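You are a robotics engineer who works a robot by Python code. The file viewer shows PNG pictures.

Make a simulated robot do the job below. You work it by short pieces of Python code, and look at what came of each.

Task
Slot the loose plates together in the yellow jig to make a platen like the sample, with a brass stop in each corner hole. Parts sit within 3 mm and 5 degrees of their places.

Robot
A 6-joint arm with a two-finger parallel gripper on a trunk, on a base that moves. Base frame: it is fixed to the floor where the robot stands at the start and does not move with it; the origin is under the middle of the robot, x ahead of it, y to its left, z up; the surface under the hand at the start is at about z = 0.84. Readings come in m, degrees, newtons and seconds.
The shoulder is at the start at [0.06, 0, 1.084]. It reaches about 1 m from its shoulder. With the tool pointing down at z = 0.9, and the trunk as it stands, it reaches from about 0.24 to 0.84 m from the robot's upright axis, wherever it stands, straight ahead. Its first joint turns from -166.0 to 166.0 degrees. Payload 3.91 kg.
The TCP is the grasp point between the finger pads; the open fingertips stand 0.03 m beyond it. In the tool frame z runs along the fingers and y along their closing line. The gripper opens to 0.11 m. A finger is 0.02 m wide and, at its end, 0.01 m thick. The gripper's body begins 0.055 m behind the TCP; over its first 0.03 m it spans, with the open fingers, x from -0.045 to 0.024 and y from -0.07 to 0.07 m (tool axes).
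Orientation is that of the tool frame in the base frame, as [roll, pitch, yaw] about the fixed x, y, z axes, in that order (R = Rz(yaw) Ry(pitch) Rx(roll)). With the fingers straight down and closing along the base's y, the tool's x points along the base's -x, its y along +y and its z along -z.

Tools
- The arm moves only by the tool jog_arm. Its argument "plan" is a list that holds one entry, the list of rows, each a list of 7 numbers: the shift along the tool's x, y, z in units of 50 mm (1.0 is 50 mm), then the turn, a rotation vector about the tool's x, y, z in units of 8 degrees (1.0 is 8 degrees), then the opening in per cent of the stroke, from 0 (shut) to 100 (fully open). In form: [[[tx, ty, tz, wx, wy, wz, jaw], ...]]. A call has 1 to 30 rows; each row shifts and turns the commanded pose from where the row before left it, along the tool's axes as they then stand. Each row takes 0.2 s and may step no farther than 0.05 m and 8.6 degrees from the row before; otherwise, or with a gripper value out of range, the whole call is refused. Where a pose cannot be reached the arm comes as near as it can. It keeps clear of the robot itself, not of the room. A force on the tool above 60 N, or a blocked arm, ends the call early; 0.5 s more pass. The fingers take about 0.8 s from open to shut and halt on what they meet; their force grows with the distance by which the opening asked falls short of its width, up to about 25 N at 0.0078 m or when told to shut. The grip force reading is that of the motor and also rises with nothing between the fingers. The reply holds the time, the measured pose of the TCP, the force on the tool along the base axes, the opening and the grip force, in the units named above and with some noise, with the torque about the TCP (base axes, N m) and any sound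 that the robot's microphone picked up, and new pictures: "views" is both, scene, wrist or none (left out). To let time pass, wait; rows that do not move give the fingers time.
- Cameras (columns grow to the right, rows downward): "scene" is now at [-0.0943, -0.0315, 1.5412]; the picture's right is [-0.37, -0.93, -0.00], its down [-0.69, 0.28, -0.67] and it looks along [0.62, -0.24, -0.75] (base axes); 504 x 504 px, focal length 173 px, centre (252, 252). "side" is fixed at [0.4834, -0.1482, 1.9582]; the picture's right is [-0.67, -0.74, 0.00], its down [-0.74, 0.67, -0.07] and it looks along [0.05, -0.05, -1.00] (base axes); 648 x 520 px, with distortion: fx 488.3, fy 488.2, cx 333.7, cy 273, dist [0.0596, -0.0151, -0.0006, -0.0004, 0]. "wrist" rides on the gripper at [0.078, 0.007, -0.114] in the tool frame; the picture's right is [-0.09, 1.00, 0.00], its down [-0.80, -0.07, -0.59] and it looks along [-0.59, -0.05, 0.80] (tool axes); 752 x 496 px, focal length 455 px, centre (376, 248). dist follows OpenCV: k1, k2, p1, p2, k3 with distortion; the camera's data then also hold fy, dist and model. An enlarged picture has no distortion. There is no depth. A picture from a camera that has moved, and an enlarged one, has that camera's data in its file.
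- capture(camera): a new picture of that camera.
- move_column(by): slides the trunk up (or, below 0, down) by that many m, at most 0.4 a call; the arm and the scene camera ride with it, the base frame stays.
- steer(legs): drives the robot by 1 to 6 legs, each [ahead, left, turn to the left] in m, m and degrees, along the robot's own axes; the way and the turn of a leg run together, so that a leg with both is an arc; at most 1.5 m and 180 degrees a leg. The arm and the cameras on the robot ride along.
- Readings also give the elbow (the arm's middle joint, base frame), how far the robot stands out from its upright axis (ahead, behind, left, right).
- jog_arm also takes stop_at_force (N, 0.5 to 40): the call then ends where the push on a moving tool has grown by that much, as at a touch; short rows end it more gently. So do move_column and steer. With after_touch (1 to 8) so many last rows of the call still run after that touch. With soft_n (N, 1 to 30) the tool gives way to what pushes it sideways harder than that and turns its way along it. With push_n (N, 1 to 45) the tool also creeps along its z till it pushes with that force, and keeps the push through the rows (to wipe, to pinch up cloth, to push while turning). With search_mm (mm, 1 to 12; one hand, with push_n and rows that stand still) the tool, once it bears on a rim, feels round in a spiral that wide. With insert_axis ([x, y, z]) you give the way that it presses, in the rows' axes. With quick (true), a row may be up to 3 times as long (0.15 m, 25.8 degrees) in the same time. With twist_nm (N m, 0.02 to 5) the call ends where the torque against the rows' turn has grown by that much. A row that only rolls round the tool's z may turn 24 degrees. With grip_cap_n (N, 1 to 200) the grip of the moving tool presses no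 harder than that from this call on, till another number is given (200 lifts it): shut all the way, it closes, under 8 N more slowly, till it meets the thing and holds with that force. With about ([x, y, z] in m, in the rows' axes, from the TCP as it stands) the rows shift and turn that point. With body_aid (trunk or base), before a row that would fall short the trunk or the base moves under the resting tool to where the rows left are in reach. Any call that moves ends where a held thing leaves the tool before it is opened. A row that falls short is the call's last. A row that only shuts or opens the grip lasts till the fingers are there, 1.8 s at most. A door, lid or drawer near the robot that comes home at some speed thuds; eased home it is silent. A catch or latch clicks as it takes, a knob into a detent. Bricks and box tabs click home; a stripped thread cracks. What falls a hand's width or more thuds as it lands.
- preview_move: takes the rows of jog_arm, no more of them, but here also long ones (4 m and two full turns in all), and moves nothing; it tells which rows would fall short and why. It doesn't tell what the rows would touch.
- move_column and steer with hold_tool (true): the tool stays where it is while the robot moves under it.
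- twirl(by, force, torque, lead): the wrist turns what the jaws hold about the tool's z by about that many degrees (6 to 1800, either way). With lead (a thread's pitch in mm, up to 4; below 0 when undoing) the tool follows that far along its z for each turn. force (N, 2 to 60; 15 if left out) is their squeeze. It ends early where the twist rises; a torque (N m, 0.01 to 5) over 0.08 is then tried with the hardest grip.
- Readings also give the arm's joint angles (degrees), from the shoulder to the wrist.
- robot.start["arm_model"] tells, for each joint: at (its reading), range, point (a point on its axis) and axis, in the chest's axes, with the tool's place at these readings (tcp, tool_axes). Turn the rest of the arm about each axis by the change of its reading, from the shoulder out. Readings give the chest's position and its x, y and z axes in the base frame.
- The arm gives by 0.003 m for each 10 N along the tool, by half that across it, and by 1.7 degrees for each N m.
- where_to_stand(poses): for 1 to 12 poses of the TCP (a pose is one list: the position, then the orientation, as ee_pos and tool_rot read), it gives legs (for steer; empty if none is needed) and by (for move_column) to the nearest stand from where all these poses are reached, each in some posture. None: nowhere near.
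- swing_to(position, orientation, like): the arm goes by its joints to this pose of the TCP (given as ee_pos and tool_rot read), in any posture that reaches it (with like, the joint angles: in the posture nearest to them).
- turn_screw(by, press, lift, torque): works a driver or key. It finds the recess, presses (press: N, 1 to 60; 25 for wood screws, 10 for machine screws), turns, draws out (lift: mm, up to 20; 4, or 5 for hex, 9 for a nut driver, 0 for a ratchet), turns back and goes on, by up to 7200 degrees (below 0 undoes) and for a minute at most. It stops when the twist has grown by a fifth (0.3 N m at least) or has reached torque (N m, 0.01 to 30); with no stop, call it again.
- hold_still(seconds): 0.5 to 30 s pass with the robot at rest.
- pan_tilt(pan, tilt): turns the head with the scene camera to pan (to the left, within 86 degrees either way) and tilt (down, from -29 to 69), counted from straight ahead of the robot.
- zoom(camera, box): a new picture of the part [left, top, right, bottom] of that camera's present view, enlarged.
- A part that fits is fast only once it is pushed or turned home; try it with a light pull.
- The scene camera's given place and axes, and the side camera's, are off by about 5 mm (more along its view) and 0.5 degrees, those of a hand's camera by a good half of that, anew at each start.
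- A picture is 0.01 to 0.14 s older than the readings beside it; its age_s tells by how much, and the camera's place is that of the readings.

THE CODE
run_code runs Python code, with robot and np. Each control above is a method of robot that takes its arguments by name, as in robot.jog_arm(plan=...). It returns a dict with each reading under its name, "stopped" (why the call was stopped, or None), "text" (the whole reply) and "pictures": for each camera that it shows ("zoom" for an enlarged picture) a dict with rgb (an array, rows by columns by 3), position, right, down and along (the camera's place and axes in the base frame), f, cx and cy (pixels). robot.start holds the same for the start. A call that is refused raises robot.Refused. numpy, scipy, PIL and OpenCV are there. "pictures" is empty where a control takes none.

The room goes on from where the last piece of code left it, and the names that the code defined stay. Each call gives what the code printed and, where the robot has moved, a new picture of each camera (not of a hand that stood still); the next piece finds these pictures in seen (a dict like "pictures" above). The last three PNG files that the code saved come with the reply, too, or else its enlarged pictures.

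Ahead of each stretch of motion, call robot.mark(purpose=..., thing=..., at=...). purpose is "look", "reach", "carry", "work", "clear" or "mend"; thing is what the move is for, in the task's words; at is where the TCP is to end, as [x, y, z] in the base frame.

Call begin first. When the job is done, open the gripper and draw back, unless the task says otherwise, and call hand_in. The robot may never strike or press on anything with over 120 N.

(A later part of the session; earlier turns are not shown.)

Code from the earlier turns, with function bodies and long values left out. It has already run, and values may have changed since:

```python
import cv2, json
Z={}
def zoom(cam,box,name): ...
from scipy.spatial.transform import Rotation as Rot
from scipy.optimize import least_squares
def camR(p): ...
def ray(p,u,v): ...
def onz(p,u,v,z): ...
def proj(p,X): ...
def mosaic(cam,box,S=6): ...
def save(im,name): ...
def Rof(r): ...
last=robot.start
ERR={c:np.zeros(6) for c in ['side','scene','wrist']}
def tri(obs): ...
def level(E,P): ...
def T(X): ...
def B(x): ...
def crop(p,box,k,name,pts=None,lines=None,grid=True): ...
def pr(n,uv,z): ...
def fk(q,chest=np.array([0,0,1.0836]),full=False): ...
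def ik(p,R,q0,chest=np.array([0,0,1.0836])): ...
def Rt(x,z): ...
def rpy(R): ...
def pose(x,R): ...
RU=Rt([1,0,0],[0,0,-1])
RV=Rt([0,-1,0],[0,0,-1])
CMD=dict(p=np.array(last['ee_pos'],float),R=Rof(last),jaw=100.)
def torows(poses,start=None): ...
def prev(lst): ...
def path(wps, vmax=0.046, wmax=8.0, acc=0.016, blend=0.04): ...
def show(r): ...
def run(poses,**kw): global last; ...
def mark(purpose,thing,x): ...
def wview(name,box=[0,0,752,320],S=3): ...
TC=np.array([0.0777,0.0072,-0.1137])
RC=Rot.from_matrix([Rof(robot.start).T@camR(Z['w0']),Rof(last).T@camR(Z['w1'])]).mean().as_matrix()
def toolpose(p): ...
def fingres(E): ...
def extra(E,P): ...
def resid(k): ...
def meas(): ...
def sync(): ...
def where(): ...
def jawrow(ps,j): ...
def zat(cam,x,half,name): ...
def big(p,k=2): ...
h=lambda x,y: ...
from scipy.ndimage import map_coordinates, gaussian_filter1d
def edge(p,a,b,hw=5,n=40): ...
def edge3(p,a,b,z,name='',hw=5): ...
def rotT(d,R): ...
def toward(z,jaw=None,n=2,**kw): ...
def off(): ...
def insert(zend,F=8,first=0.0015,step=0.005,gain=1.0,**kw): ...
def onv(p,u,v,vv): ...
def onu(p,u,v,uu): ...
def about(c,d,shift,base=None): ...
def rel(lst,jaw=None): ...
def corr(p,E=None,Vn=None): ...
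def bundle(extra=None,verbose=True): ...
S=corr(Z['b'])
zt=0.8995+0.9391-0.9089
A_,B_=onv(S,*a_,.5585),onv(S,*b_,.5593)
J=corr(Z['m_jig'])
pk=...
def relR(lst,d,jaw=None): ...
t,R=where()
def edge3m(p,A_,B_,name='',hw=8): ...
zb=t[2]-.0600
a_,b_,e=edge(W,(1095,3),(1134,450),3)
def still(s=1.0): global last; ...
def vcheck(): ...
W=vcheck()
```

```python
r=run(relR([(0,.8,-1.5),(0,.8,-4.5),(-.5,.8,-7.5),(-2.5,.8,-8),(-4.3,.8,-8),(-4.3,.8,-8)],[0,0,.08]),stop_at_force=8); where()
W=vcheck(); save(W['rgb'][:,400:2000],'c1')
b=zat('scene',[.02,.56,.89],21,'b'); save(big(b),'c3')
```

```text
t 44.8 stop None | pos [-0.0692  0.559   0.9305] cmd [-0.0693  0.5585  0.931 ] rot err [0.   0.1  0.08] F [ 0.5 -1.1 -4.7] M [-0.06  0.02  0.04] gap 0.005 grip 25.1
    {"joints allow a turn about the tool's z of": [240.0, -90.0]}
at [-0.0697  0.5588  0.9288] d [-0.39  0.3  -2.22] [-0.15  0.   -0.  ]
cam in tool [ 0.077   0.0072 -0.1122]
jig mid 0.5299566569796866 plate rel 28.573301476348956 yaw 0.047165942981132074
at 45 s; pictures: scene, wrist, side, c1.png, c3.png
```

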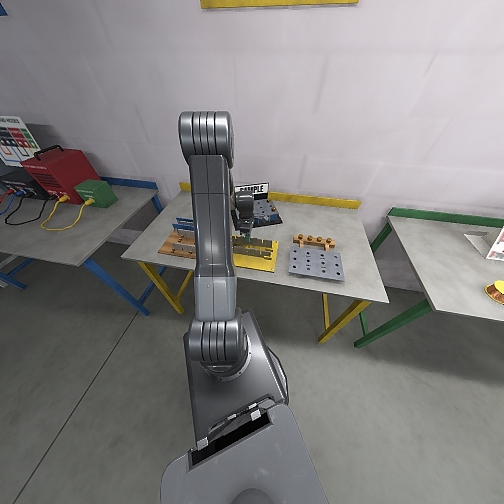

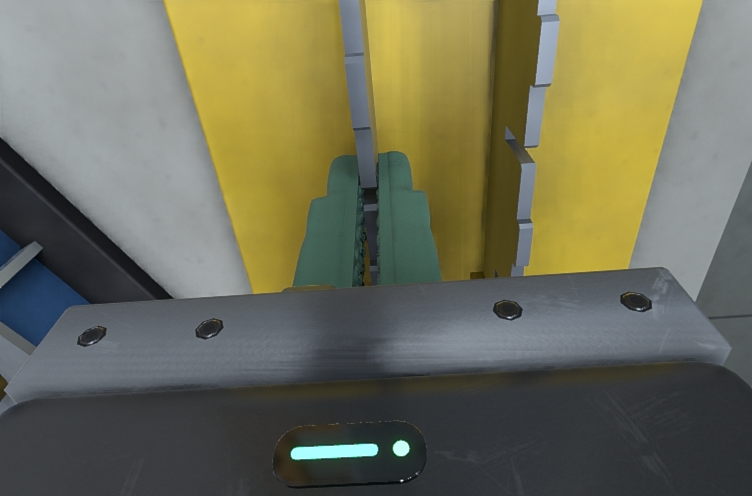

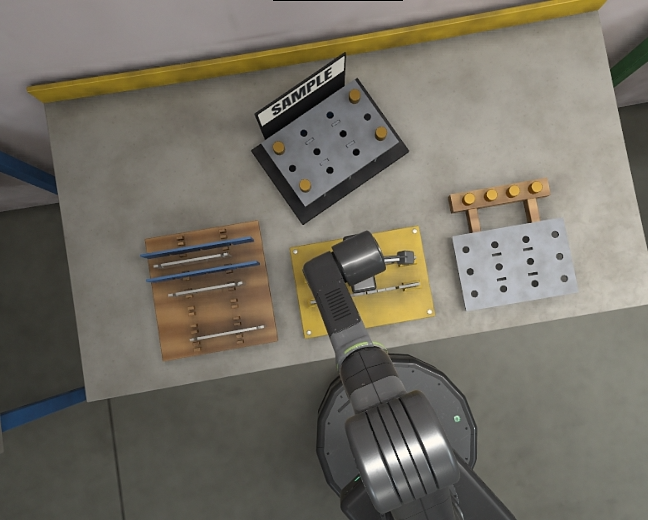

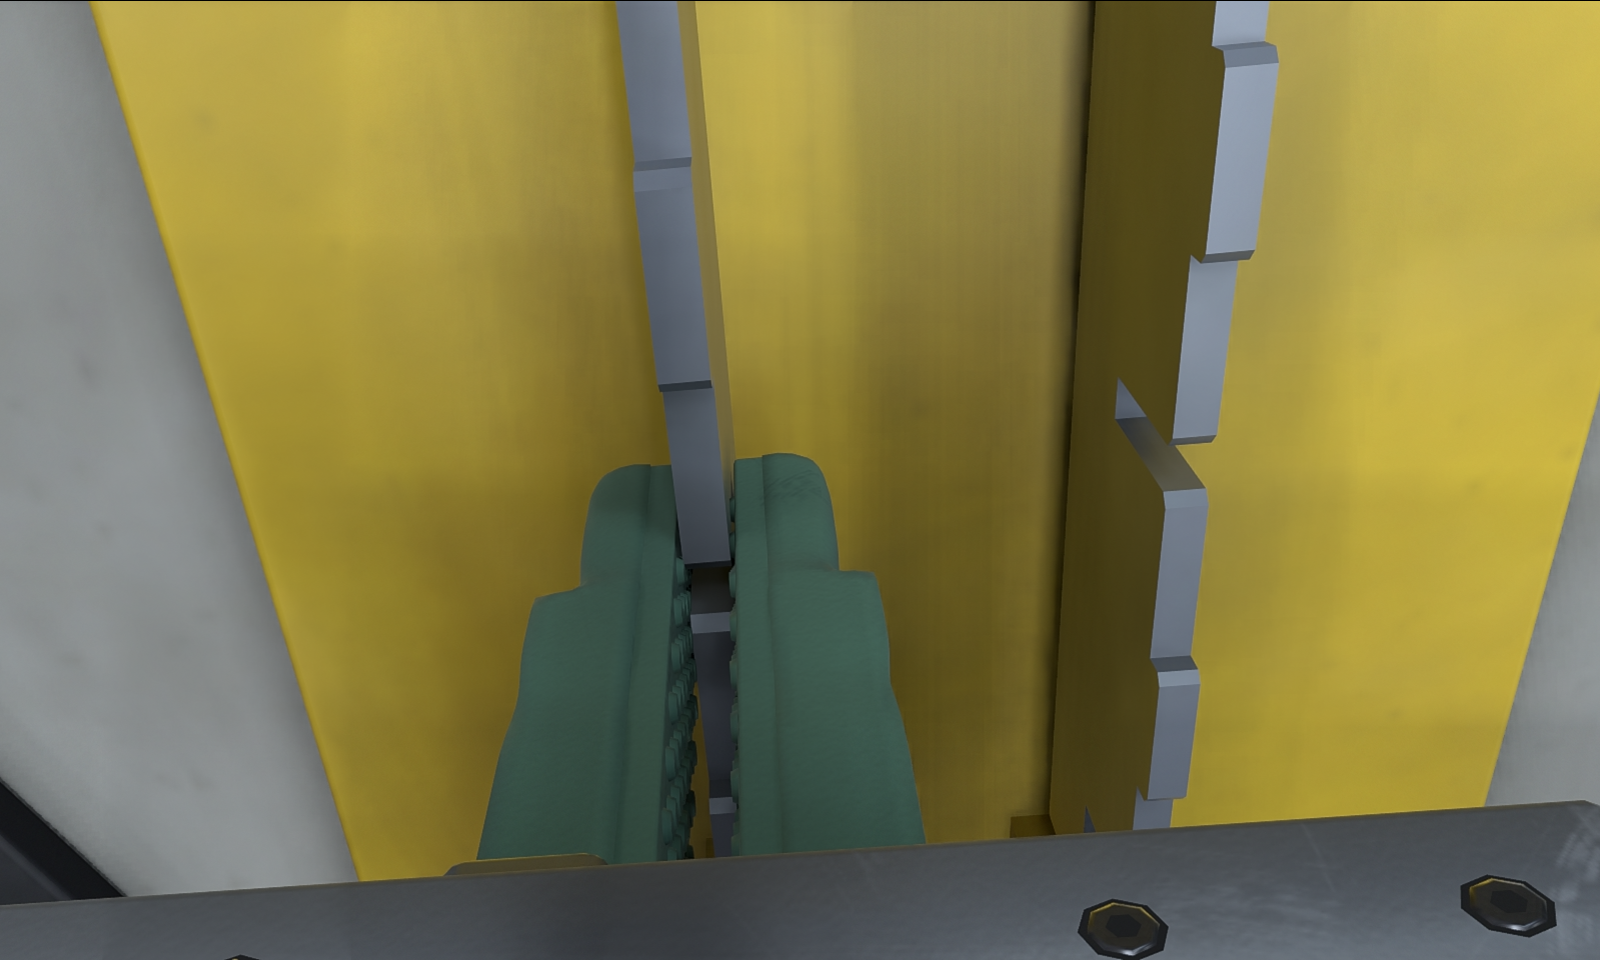

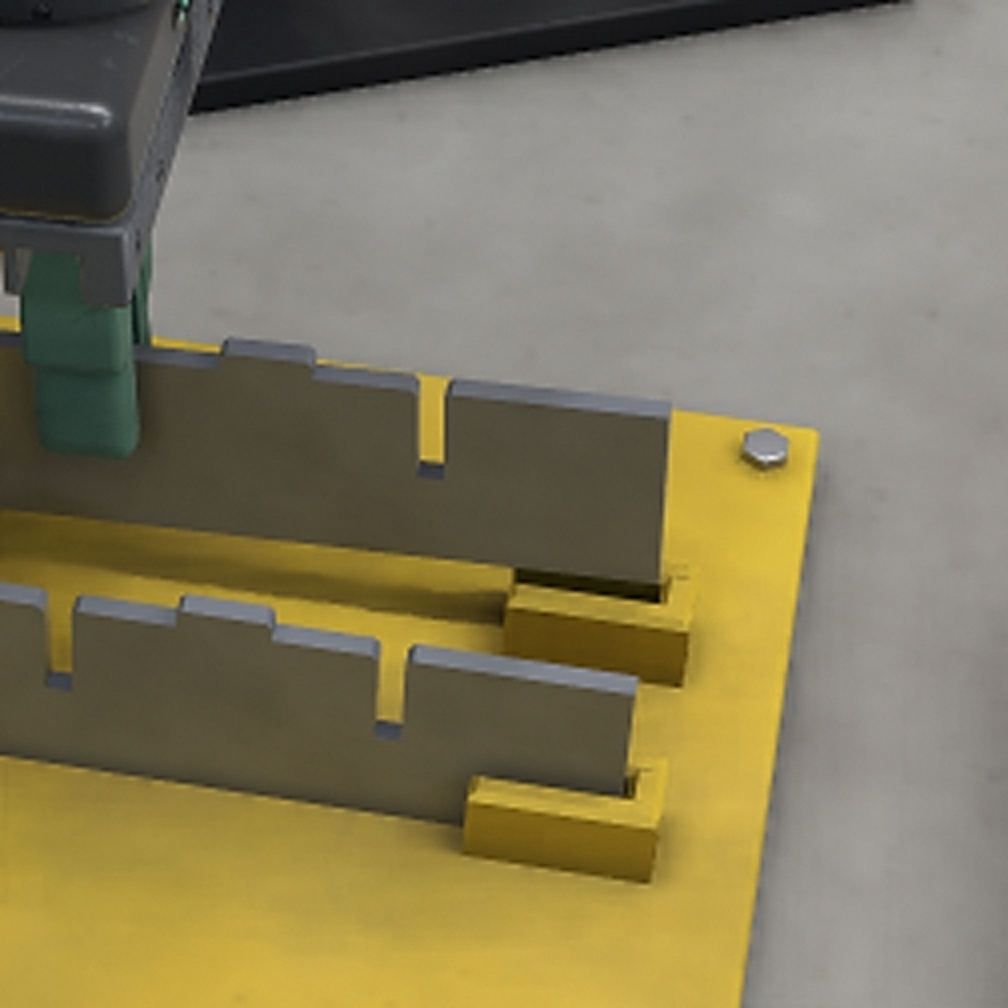

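```python
c=[-.1847,.56,.868]
ps=[about(c,[0,.3,0],[-.0006,-.0004,0])]+[about(c,[0,2.1*k,0],[-.0007,-.0004,0]) for k in (.45,.75,1)]
ps+=[(ps[-1][0]+B(np.array([du,0,-d])),ps[-1][1],0) for du,d in ((.0002,.005),(.0004,.010),(.0004,.014),(.0004,.0175))]
r=run(ps,stop_at_force=13); where()
b=zat('scene',[.02,.56,.89],21,'b'); save(big(b),'c3')
```

```text
t 47.3 stop stopped in row 8: the force on the tool changed by as much as was asked; the commanded pose now lies on the row's line, as far along as the tool got | pos [-0.0661  0.5608  0.9108] cmd [-0.0661  0.5608  0.9108] rot err [0. 0. 0.] F [ 0.3 -1.1 -2.3] M [ 0.   -0.22 -0.09] gap 0.005 grip 24.7
    {"joints allow a turn about the tool's z of": [250.0, -90.0], 'stopped in row 8': "the force on the tool changed by as much as was asked; the commanded pose now lies on the row's line, as far along as the tool got"}
time: 47.3
ee_pos: [0.5076, -0.2475, 0.9108]
tool_rot: [179.9, -0.3, -122.6]
force: [-1.1, 0.3, -2.3]
ft_torque: [-0.19, 0.12, -0.09]
finger_gap: 0.005
grip_force: 24.7
joint angles: [21.3, 48.2, 0.0, 87.2, -0.4, 44.7, -78.3]
elbow: [0.329, -0.1043, 1.4097]
joints allow a turn about the tool's z of:
at [-0.0678  0.5604  0.9103] d [-1.67 -0.49 -0.46] [-0.06  0.05 -0.19]
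at 47 s; pictures: scene, wrist, side, c3.png
```

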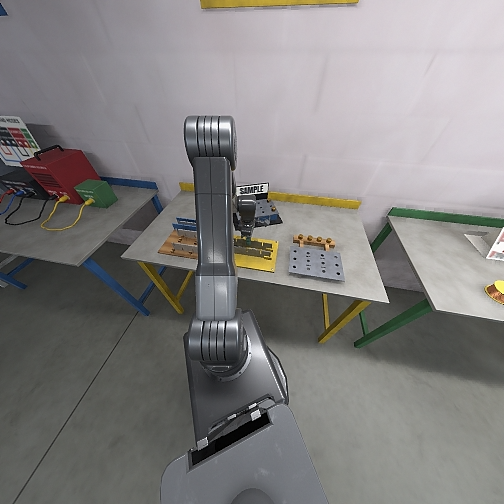

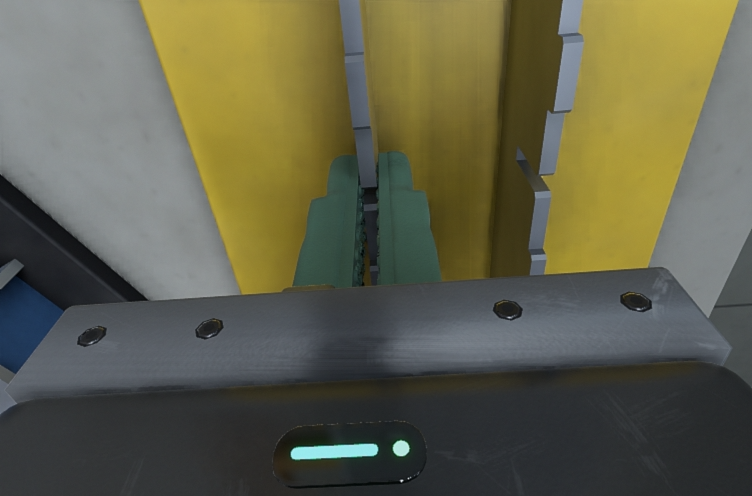

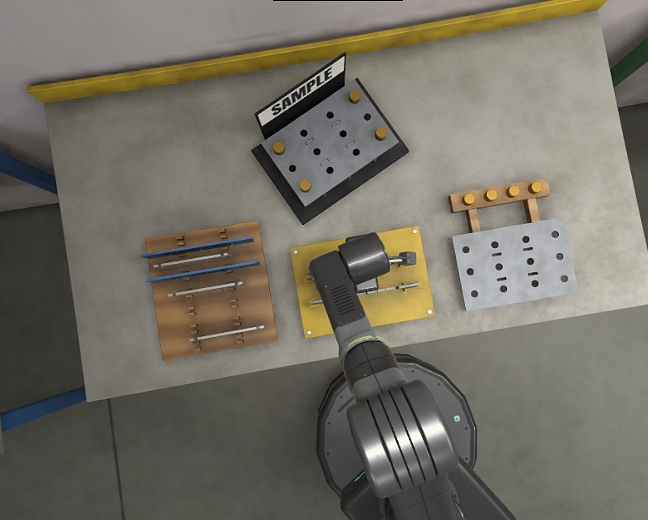

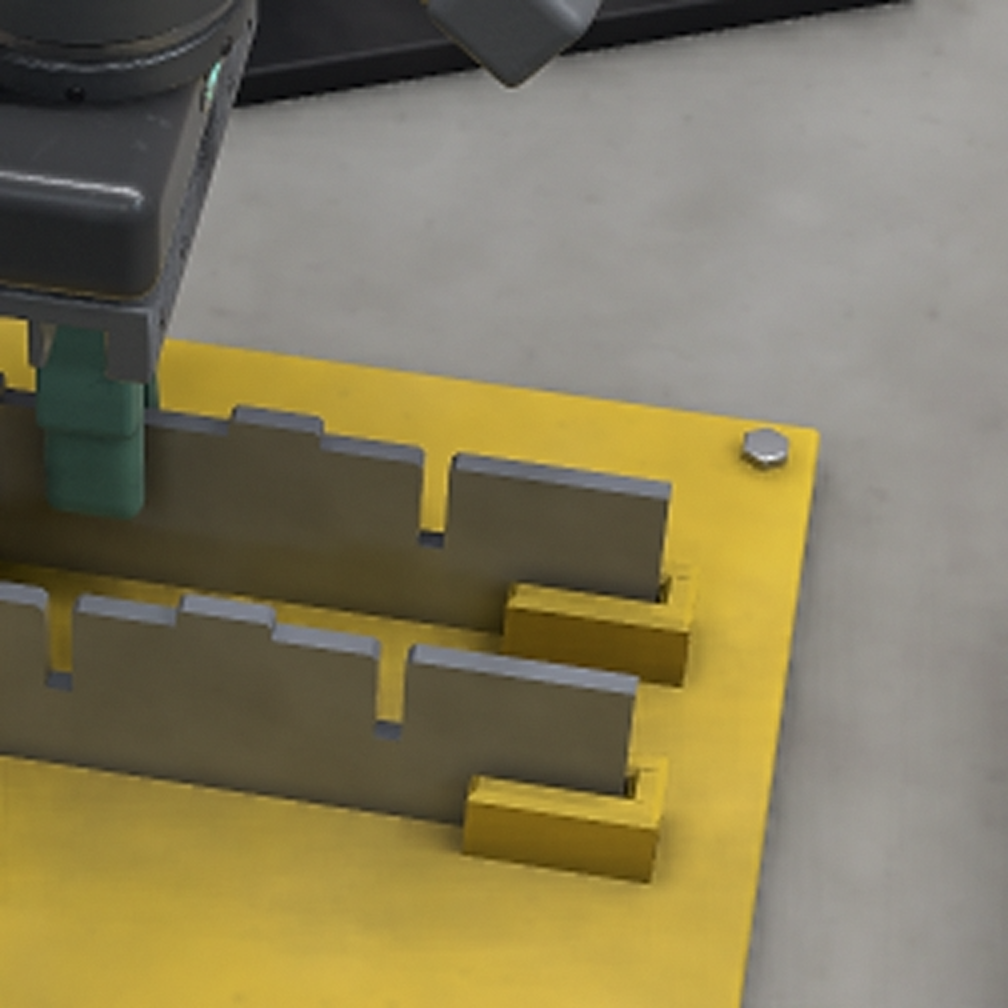

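```python
def release(thing,jaw=15):
    t=T(CMD['p']); mark('clear',thing,t+[0,0,.04]); run(rel([(0,0,0)],jaw)); return t
P=corr(Z['m_rack'])
def mid(a,b,z=.8995):
    a,b=T(onz(P,*a,z)),T(onz(P,*b,z)); d=b-a; return (a+b)/2,np.degrees(np.arctan2(d[1],d[0])),np.linalg.norm(d)
W1c=mid((362.3,777.5),(802,699));W2c=mid((235,511),(673,436));W3c=mid((149,338),(585,263.2));B1c=mid((105,423),(759,310.5))
print(W1c,W2c,W3c,B1c)
t_,R_=meas(); CMD.update(p=(t_+CMD['p'])/2,R=R_)
t=release('grey plate',16)
c=W1c[0]; Rw=rotT([0,0,W1c[1]],RU)
mark('reach','white plate',[c[0],c[1],.909])
run(path([(t+[0,0,.055],None,16),([c[0],c[1],.968],Rw,16),([c[0],c[1],.94],Rw,16)],blend=.025,acc=.012)); where()
W=corr(wview('w13')); save(W['rgb'][:,400:2000],'c1')
Z['m_jig3']=mosaic('side',[280,215,445,345]); Z['m_jig3']['cam']='side'; save(Z['m_jig3'],'c2')
b=zat('scene',[-.064,.53,.88],33,'b'); save(big(b),'c3')
```

```text
(array([-0.3738,  0.4696,  0.8995]), np.float64(0.36468380287473645), np.float64(0.16011864592726197)) (array([-0.4048,  0.5715,  0.8995]), np.float64(0.02297861895893688), np.float64(0.1602437544751158)) (array([-0.4264,  0.6389,  0.8995]), np.float64(0.08357878964731456), np.float64(0.16012405617600617)) (array([-0.4067,  0.6111,  0.8995]), np.float64(0.0918744995371298), np.float64(0.23988531001154484))
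t 48.1 stop None | pos [-0.0668  0.5609  0.9111] cmd [-0.067   0.5606  0.9106] rot err [ 0.06 -0.05  0.19] F [-0.2 -0.1  0.1] M [ 0.01 -0.01  0.03] gap 0.018 grip 0.1
    {'mean force': [-0.44, -0.16, -1.1], "joints allow a turn about the tool's z of": [250.0, -90.0]}
t 51.8 stop None | pos [-0.3713  0.4676  0.941 ] cmd [-0.3738  0.4696  0.94  ] rot err [-0.1  -0.1   0.16] F [-0.2  0.8  0.6] M [-0.03 -0.02 -0.01] gap 0.018 grip 0.1
    {"joints allow a turn about the tool's z of": [210.0, -120.0]}
at [-0.3737  0.468   0.9416] d [ 0.12 -1.58  1.57] [-0.18 -0.08 -0.05]
cam in tool [ 0.0753  0.0069 -0.1143]
at 52 s; pictures: scene, wrist, side, c1.png, c2.png, c3.png
```

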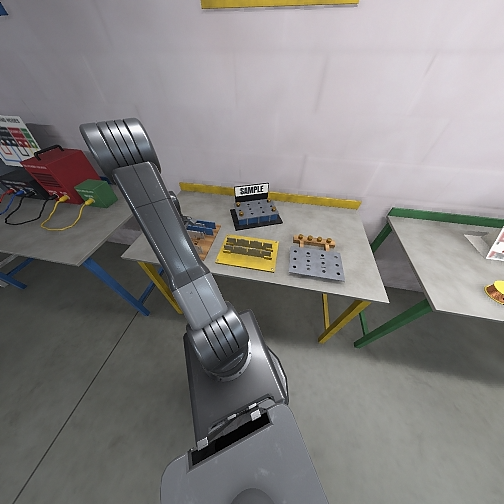

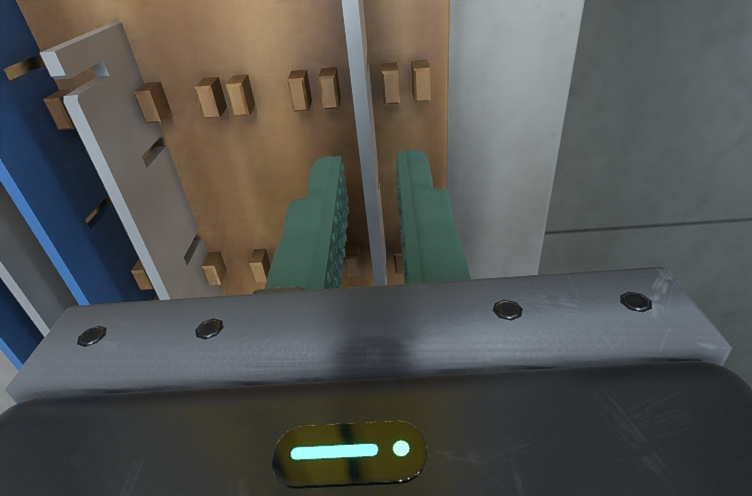

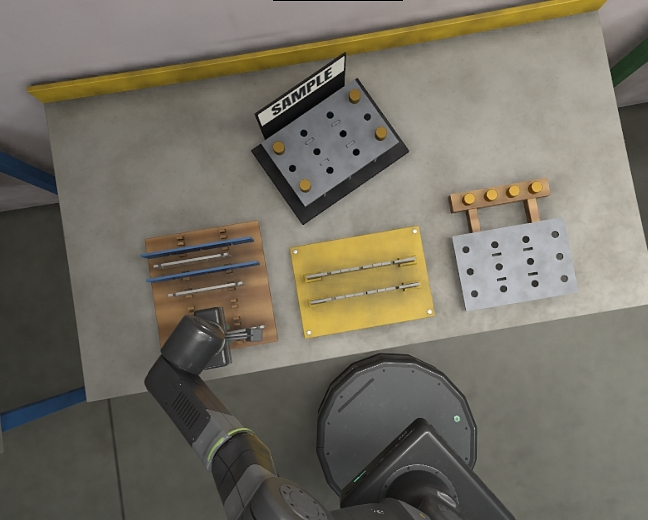

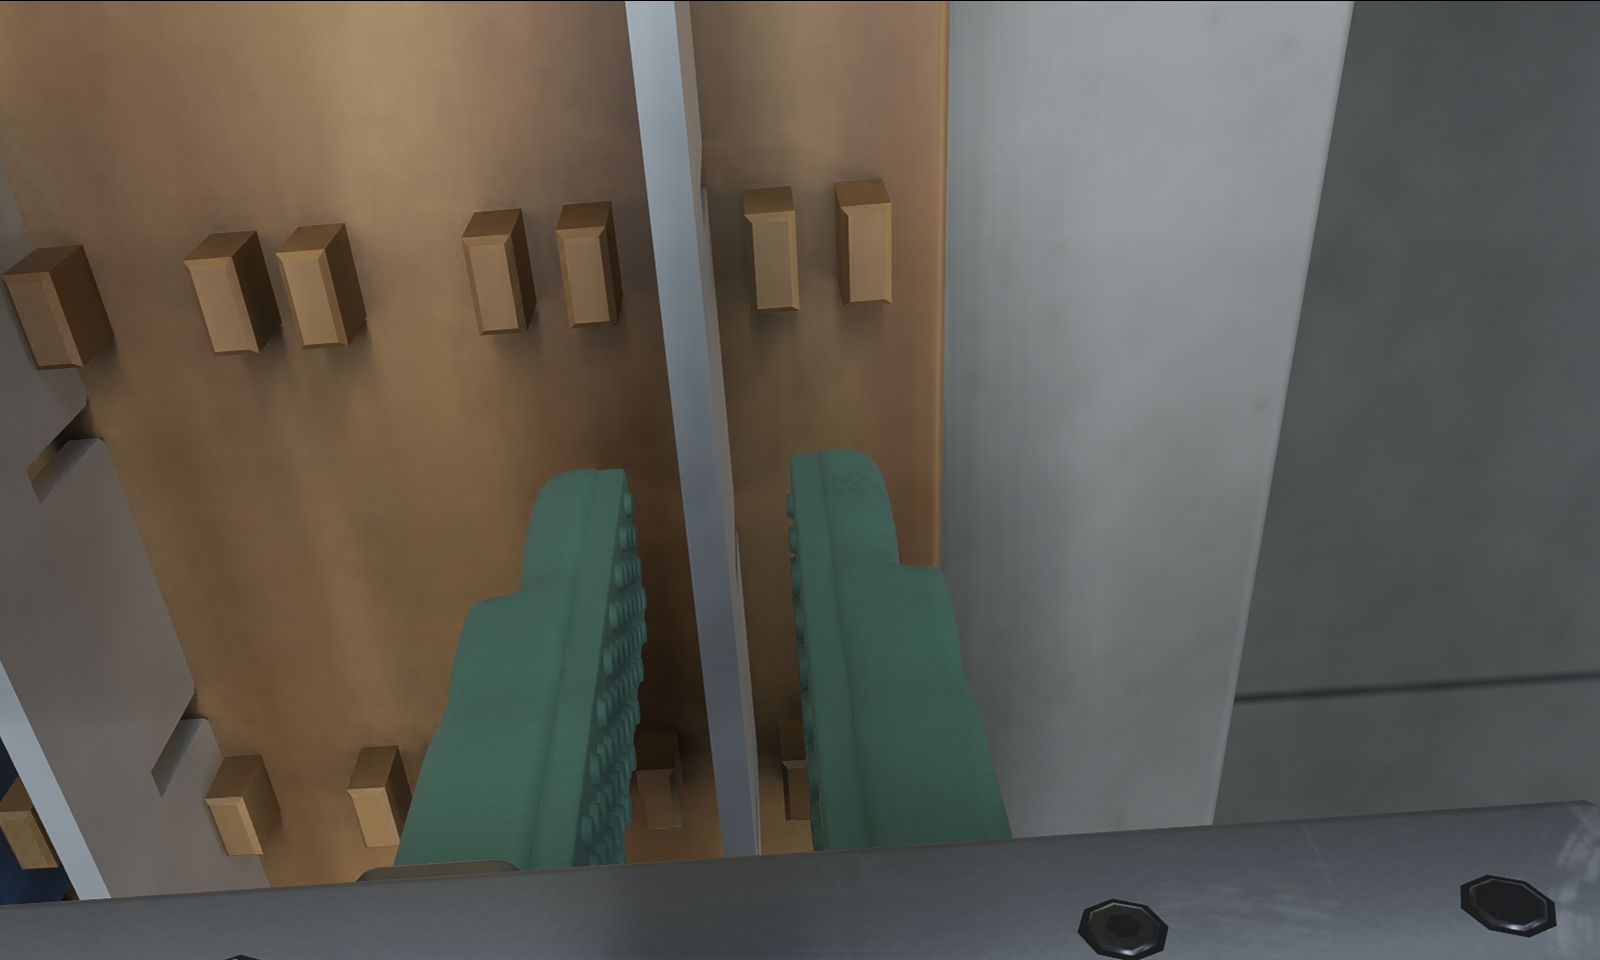

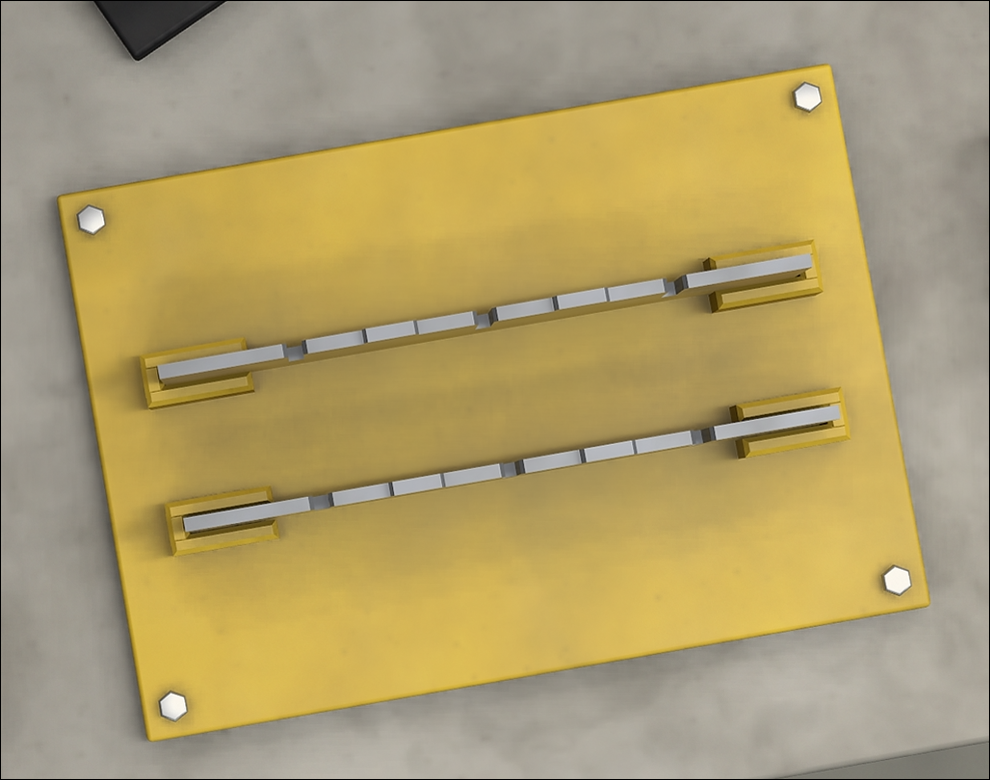

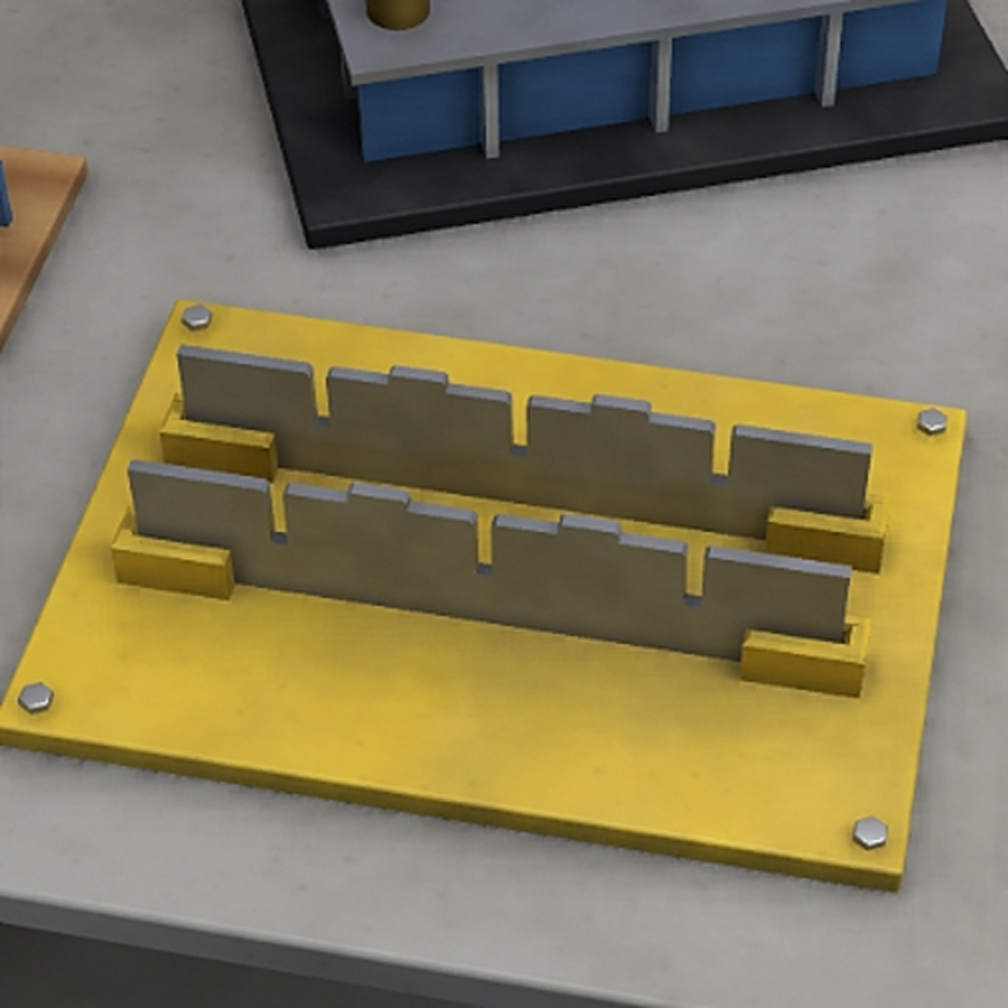

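```python
def nudgeCMD(d): CMD['p']=CMD['p']+B(np.array(d,float)/1000)
def grasp(c,R,z=.907,jaw=16,name=None):
    r=run(jawrow(path([([c[0],c[1],z],R,jaw)],acc=.006),0)); g=where()
    if name: wview(name)
    assert not r['stopped'] and 0.001<r['finger_gap']<0.007 and r['grip_force']>20
    return g
nudgeCMD([.8,-1.3,1.2])
tg,Rg=grasp(c,Rw,name='w14')
RVj=rotT([0,0,.12],RV)
x=np.array([.0050,.5315,tg[2]+.056])
mark('carry','white plate',[x[0],x[1],tg[2]])
run(path([([c[0],c[1],.982],Rw,0),([x[0],x[1],.985],RVj,0),(x,RVj,0)],blend=.015,acc=.012)); where()
W=corr(wview('w15')); save(W['rgb'][:,400:2000],'c2'); save(Z['w14']['rgb'][:,400:2000],'c1')
b=zat('scene',[.0,.51,.90],21,'b'); save(big(b),'c3')
```

```text
t 53.8 stop None | pos [-0.3739  0.468   0.9056] cmd [-0.3738  0.4696  0.907 ] rot err [ 0.2  -0.1   0.06] F [ 0.1 -1.2 -0.4] M [-0.    0.15  0.02] gap 0.0047 grip 24.6
    {"joints allow a turn about the tool's z of": [210.0, -120.0]}
at [-0.3747  0.4688  0.905 ] d [-0.91 -0.84 -1.97] [ 0.18 -0.07 -0.02]
cam in tool [ 0.077   0.0065 -0.1131]
t 58.5 stop None | pos [0.0045 0.5319 0.9599] cmd [0.005  0.5315 0.961 ] rot err [0.4 0.1 0.4] F [-0.6 -0.5 -1.9] M [-0.02  0.01 -0.02] gap 0.0047 grip 24.7
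    {"joints allow a turn about the tool's z of": [170.0, -170.0]}
at [0.0028 0.53   0.9601] d [-2.15 -1.52 -0.95] [0.3  0.25 0.25]
cam in tool [ 0.0794  0.0088 -0.114 ]
at 59 s; pictures: scene, wrist, side, c2.png, c1.png, c3.png
```

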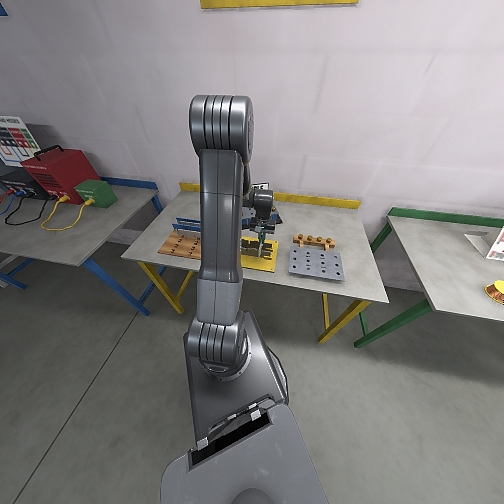

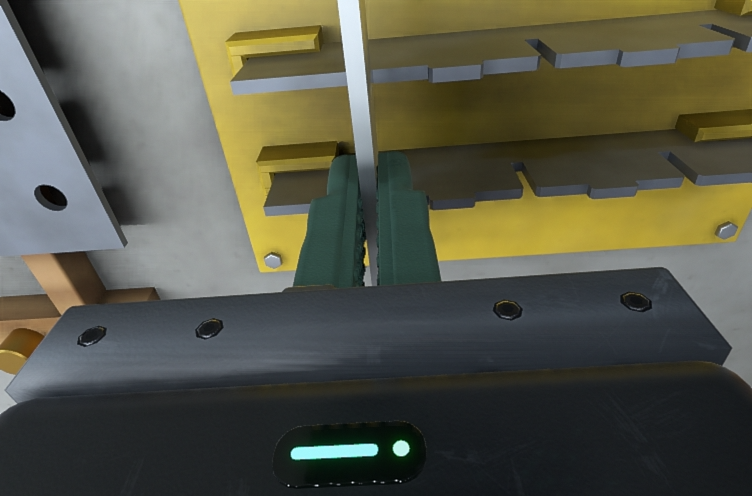

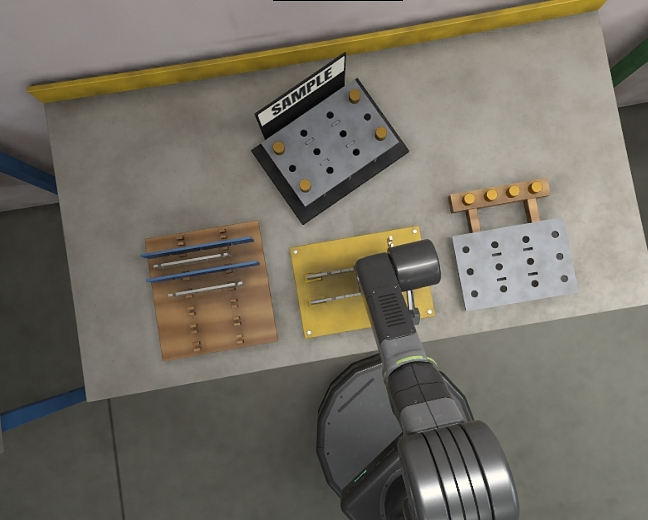

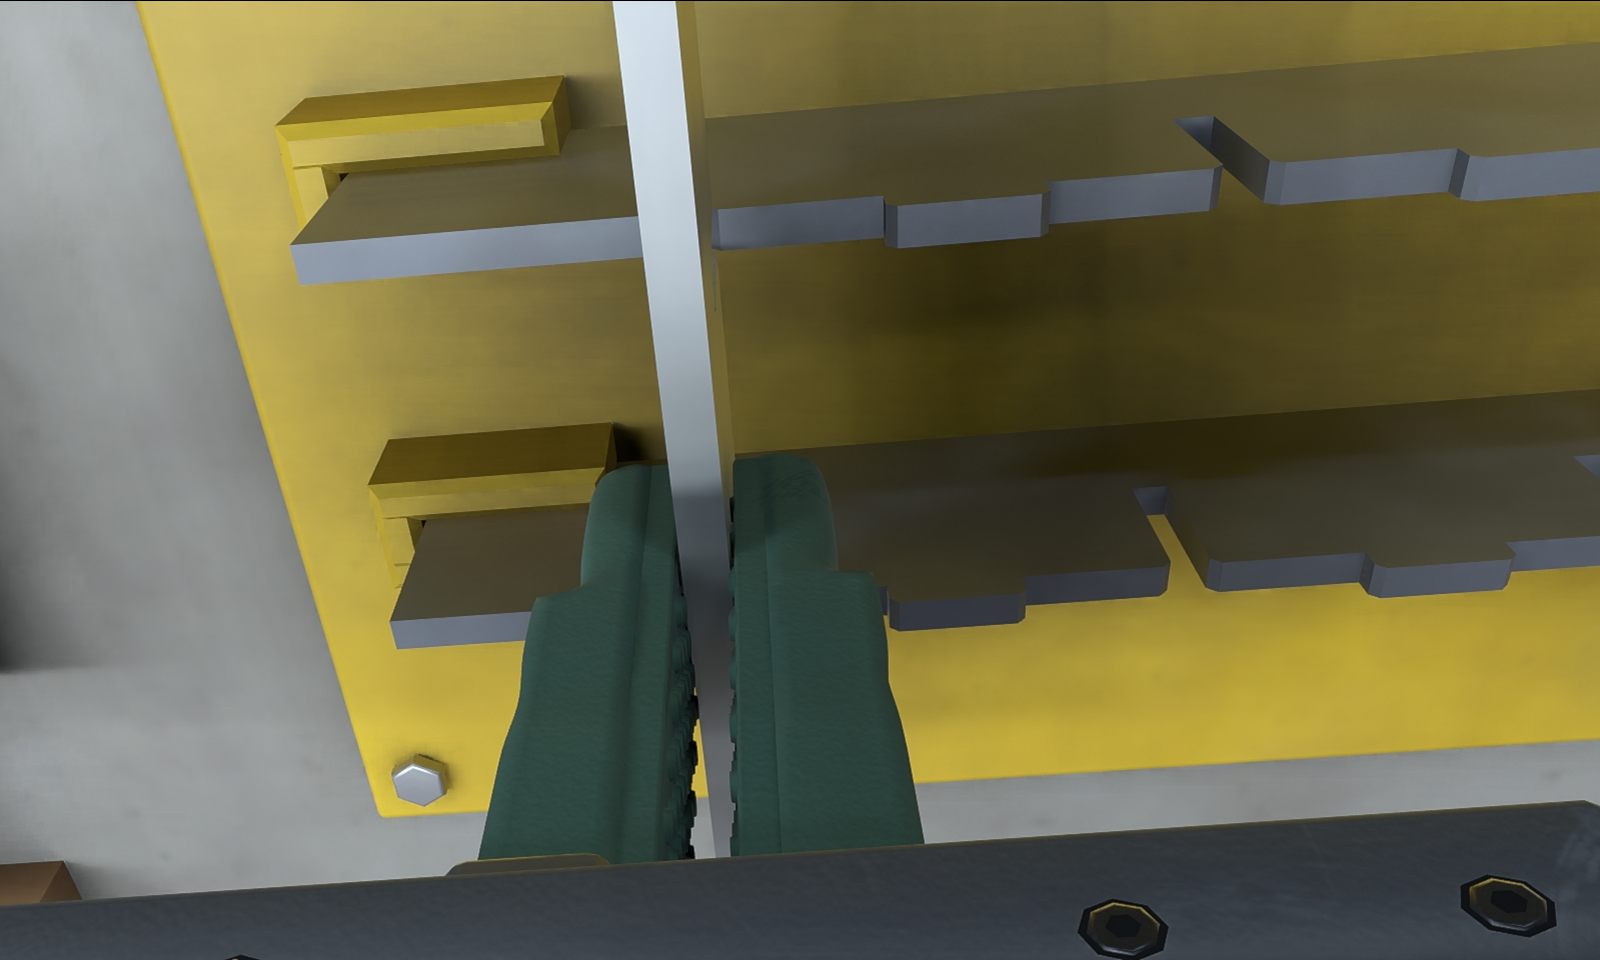

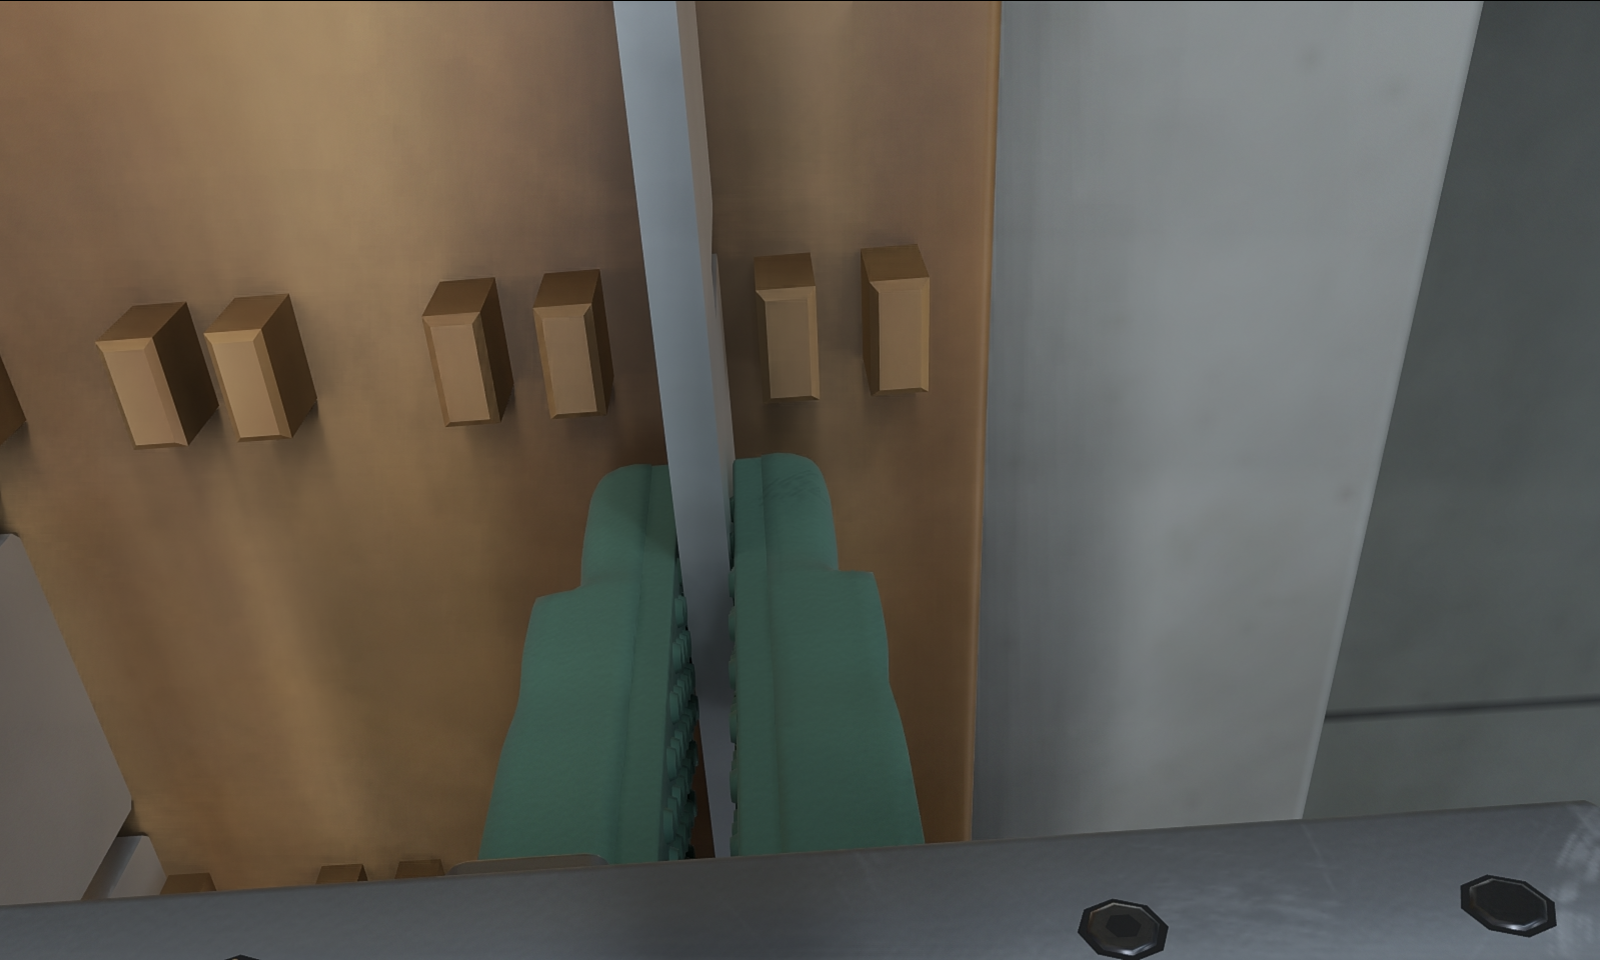

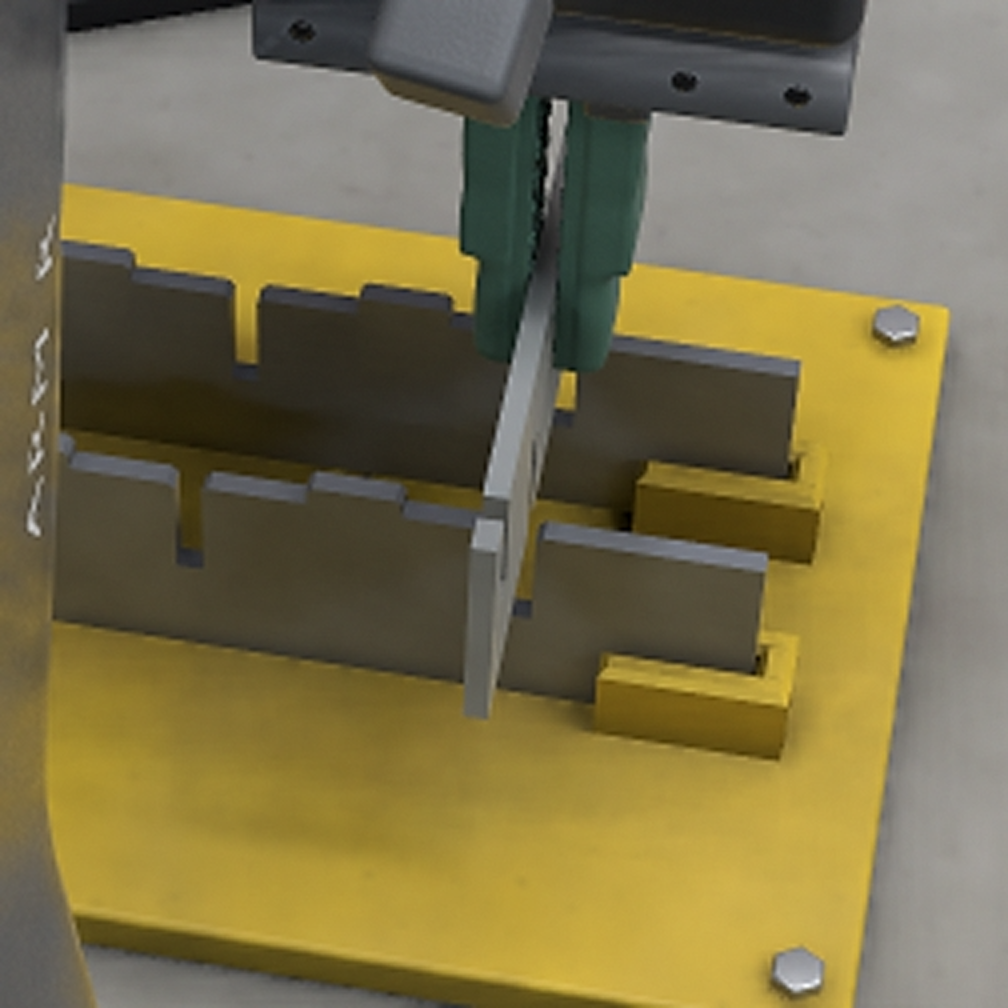

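```python
JO=np.array([-.0650,.5319,.8495]); JY=0.12
JR=Rot.from_euler('z',JY,degrees=True).as_matrix()
def JB(x): return B(np.asarray(x,float)/1000@JR.T+JO)      # jig mm -> base
def BJ(X): return (T(X)-JO)@JR*1000
def gsegs():
    S=[]
    for b in (-28,28):
        for a0,a1 in [(-120,-75),(-65,-46),(-24,-5),(5,24),(46,65),(75,120)]:
            for s in (-2.5,2.5): S.append(((a0,b+s,50),(a1,b+s,50)))
        for a in (-120,120): S.append(((a,b-2.5,50),(a,b+2.5,50))); S.append(((a,b-2.5,24),(a,b-2.5,50)))
        S.append(((-88,b-2.5,0),(88,b-2.5,0)))
    return [(JB(a),JB(b)) for a,b in S]
def gripmask(p):
    im=p['rgb'].astype(int); H,Wd=im.shape[:2]; k=p['f']/1365.6
    m=((im[...,1]-im[...,0]>14)&(im[...,1]>im[...,2])).astype(np.uint8)
    m=cv2.morphologyEx(m,cv2.MORPH_OPEN,np.ones((5,5)))
    if p['cam']=='wrist':
        yy,xx=np.mgrid[:H,:Wd]; m|=((yy-p['cy'])/k+744>925-.066*((xx-p['cx'])/k+1128)).astype(np.uint8)
    return cv2.dilate(m,np.ones((15,15)))
def snap(p,im,X,D,hw,mask=None):
    q=proj(p,X); d=proj(p,X+D*1e-4)-q; d/=np.linalg.norm(d,axis=1)[:,None]; n=np.c_[-d[:,1],d[:,0]]
    H,Wd=im.shape[:2]; ok=(q[:,0]>hw+4)&(q[:,0]<Wd-hw-4)&(q[:,1]>hw+4)&(q[:,1]<H-hw-4)
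    if mask is not None: ok&=mask[q[:,1].clip(0,H-1).astype(int),q[:,0].clip(0,Wd-1).astype(int)]==0
    o=np.arange(-hw-2,hw+2.01,.25); pr=0
    for e in (-2,-1,0,1,2):
        s=q[:,None]+d[:,None]*e+o[None,:,None]*n[:,None]
        pr=pr+np.stack([map_coordinates(im[...,c],[s[...,1],s[...,0]],order=1,mode='nearest') for c in range(3)],-1)/5
    g=np.linalg.norm(gaussian_filter1d(pr,3,axis=1,order=1),axis=2)*4; g[:,:8]=0; g[:,-8:]=0
    i=(g*np.exp(-(o/(1.5*hw))**2)).argmax(1); ok&=(g.max(1)>3)&(i>8)&(i<len(o)-9)
    return ok,q+n*o[i][:,None],n
def samples(segs,step=.0015):
    X=[];D=[]
    for a,b in segs:
        L=np.linalg.norm(b-a); n=max(4,int(L/step))
        for t in (np.arange(n)+.5)/n: X.append(a+(b-a)*t);D.append((b-a)/L)
    return np.array(X),np.array(D)
def movecam(p,x):
    q=dict(p); R=Rot.from_rotvec(B(x[3:])).as_matrix()@camR(p); q['position']=np.array(p['position'])+B(x[:3]); q['right'],q['down'],q['along']=R.T; return q
def fitcam(p,segs,sp=.0012,sr=.1,hws=(12,6,3,3)):
    X,D=samples(segs); im=p['rgb'].astype(np.float32); m=gripmask(p); x=np.zeros(6)
    for hw in hws:
        ok,q,n=snap(movecam(p,x),im,X,D,hw,m)
        def f(x):
            r=((proj(movecam(p,x),X[ok])-q[ok])*n[ok]).sum(1); c=hw/5
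            return np.r_[np.sign(r)*c*np.sqrt(np.log1p((r/c)**2))/1.5,x[:3]/sp,x[3:]/np.radians(sr)]
        s=least_squares(f,x,x_scale=1e-3); x=s.x
    print('fitcam n',ok.sum(),'med %.2f'%np.median(abs(s.fun[:-6]*1.5)),'shift',(x[:3]*1000).round(2),np.degrees(x[3:]).round(2))
    return movecam(p,x)
def truetool(pc):   # tool pose from a corrected wrist camera
    e=ERR['wrist']; R=camR(pc)@Rot.from_rotvec(e[3:]).as_matrix().T; pos=np.array(pc['position'])-R@e[:3]; Rt_=R@RC.T; return pos-Rt_@TC,Rt_
def overlay(p,segs,name,box=None,k=1):
    H,Wd=p['rgb'].shape[:2]
    return crop(p,box or (0,0,Wd,H),k,name,lines=[proj(p,np.array(s)) for s in segs],grid=False)
def intool(pc,uv,y):
    t,R=truetool(pc); o,d=ray(pc,*uv); o,d=R.T@(o-t),R.T@d; return o,d
GS=gsegs()
Wc=fitcam(W,GS); overlay(Wc,GS,'c1',(600,0,2256,800))
t,R=truetool(Wc); z0=tg[2]-.8495
o,d=intool(Wc,(1115,254),0); q=o+d*(z0-.0015-o[2])/d[2]; x0=q[0]-.0252; print('notch',q,'x0',x0)
a_,b_,e=edge(Z['w14'],(1095,5),(1110,190),3)
for uv in (a_,b_,edge(Z['w14'],(1120,300),(1134,450),3)[1]):
    o,d=intool(Wc,uv,0); print('bottom edge in tool',o+d*(z0-o[2])/d[2])
for s_ in (.028,-.028): print(BJ(t+R@np.array([x0+s_,0,z0])))
print('rot',T(np.degrees(Rot.from_matrix(R@RVj.T).as_rotvec())))
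Sc=fitcam(corr(Z['b']),GS,hws=(6,3,3)); Jc=fitcam(corr(Z['m_jig3']),GS,hws=(4,3))
A=corr(zat('side',[.005,.60,.95],27,'a')); save(A,'c2'); crop(W,(1060,170,1180,330),6,'c3')
print('scene front bottom corners',BJ(onz(Sc,*h(465,715),t[2]-z0)),BJ(onz(Sc,*h(489,718),t[2]-z0)))
```

```text
fitcam n 535 med 0.23 shift [ 0.46  1.87 -1.77] [-0.06 -0.08  0.07]
notch [0.0264 0.0023 0.054 ] x0 0.001170171404518569
bottom edge in tool [0.0537 0.0024 0.0555]
bottom edge in tool [0.0336 0.0024 0.0555]
bottom edge in tool [-0.0006  0.0025  0.0555]
[ 68.3846 -29.2495  53.0893]
[68.0763 26.7492 53.321 ]
rot [0.2364 0.1649 0.3158]
fitcam n 441 med 0.24 shift [ 0.09 -0.4  -1.12] [ 0.01 -0.04  0.03]
fitcam n 744 med 0.23 shift [-0.04  0.55  0.54] [-0.06 -0.01  0.05]
scene front bottom corners [ 66.9502 -82.0666  53.2093] [ 71.6953 -81.8909  53.2093]
at 59 s; pictures: c1.png, c2.png, c3.png
```

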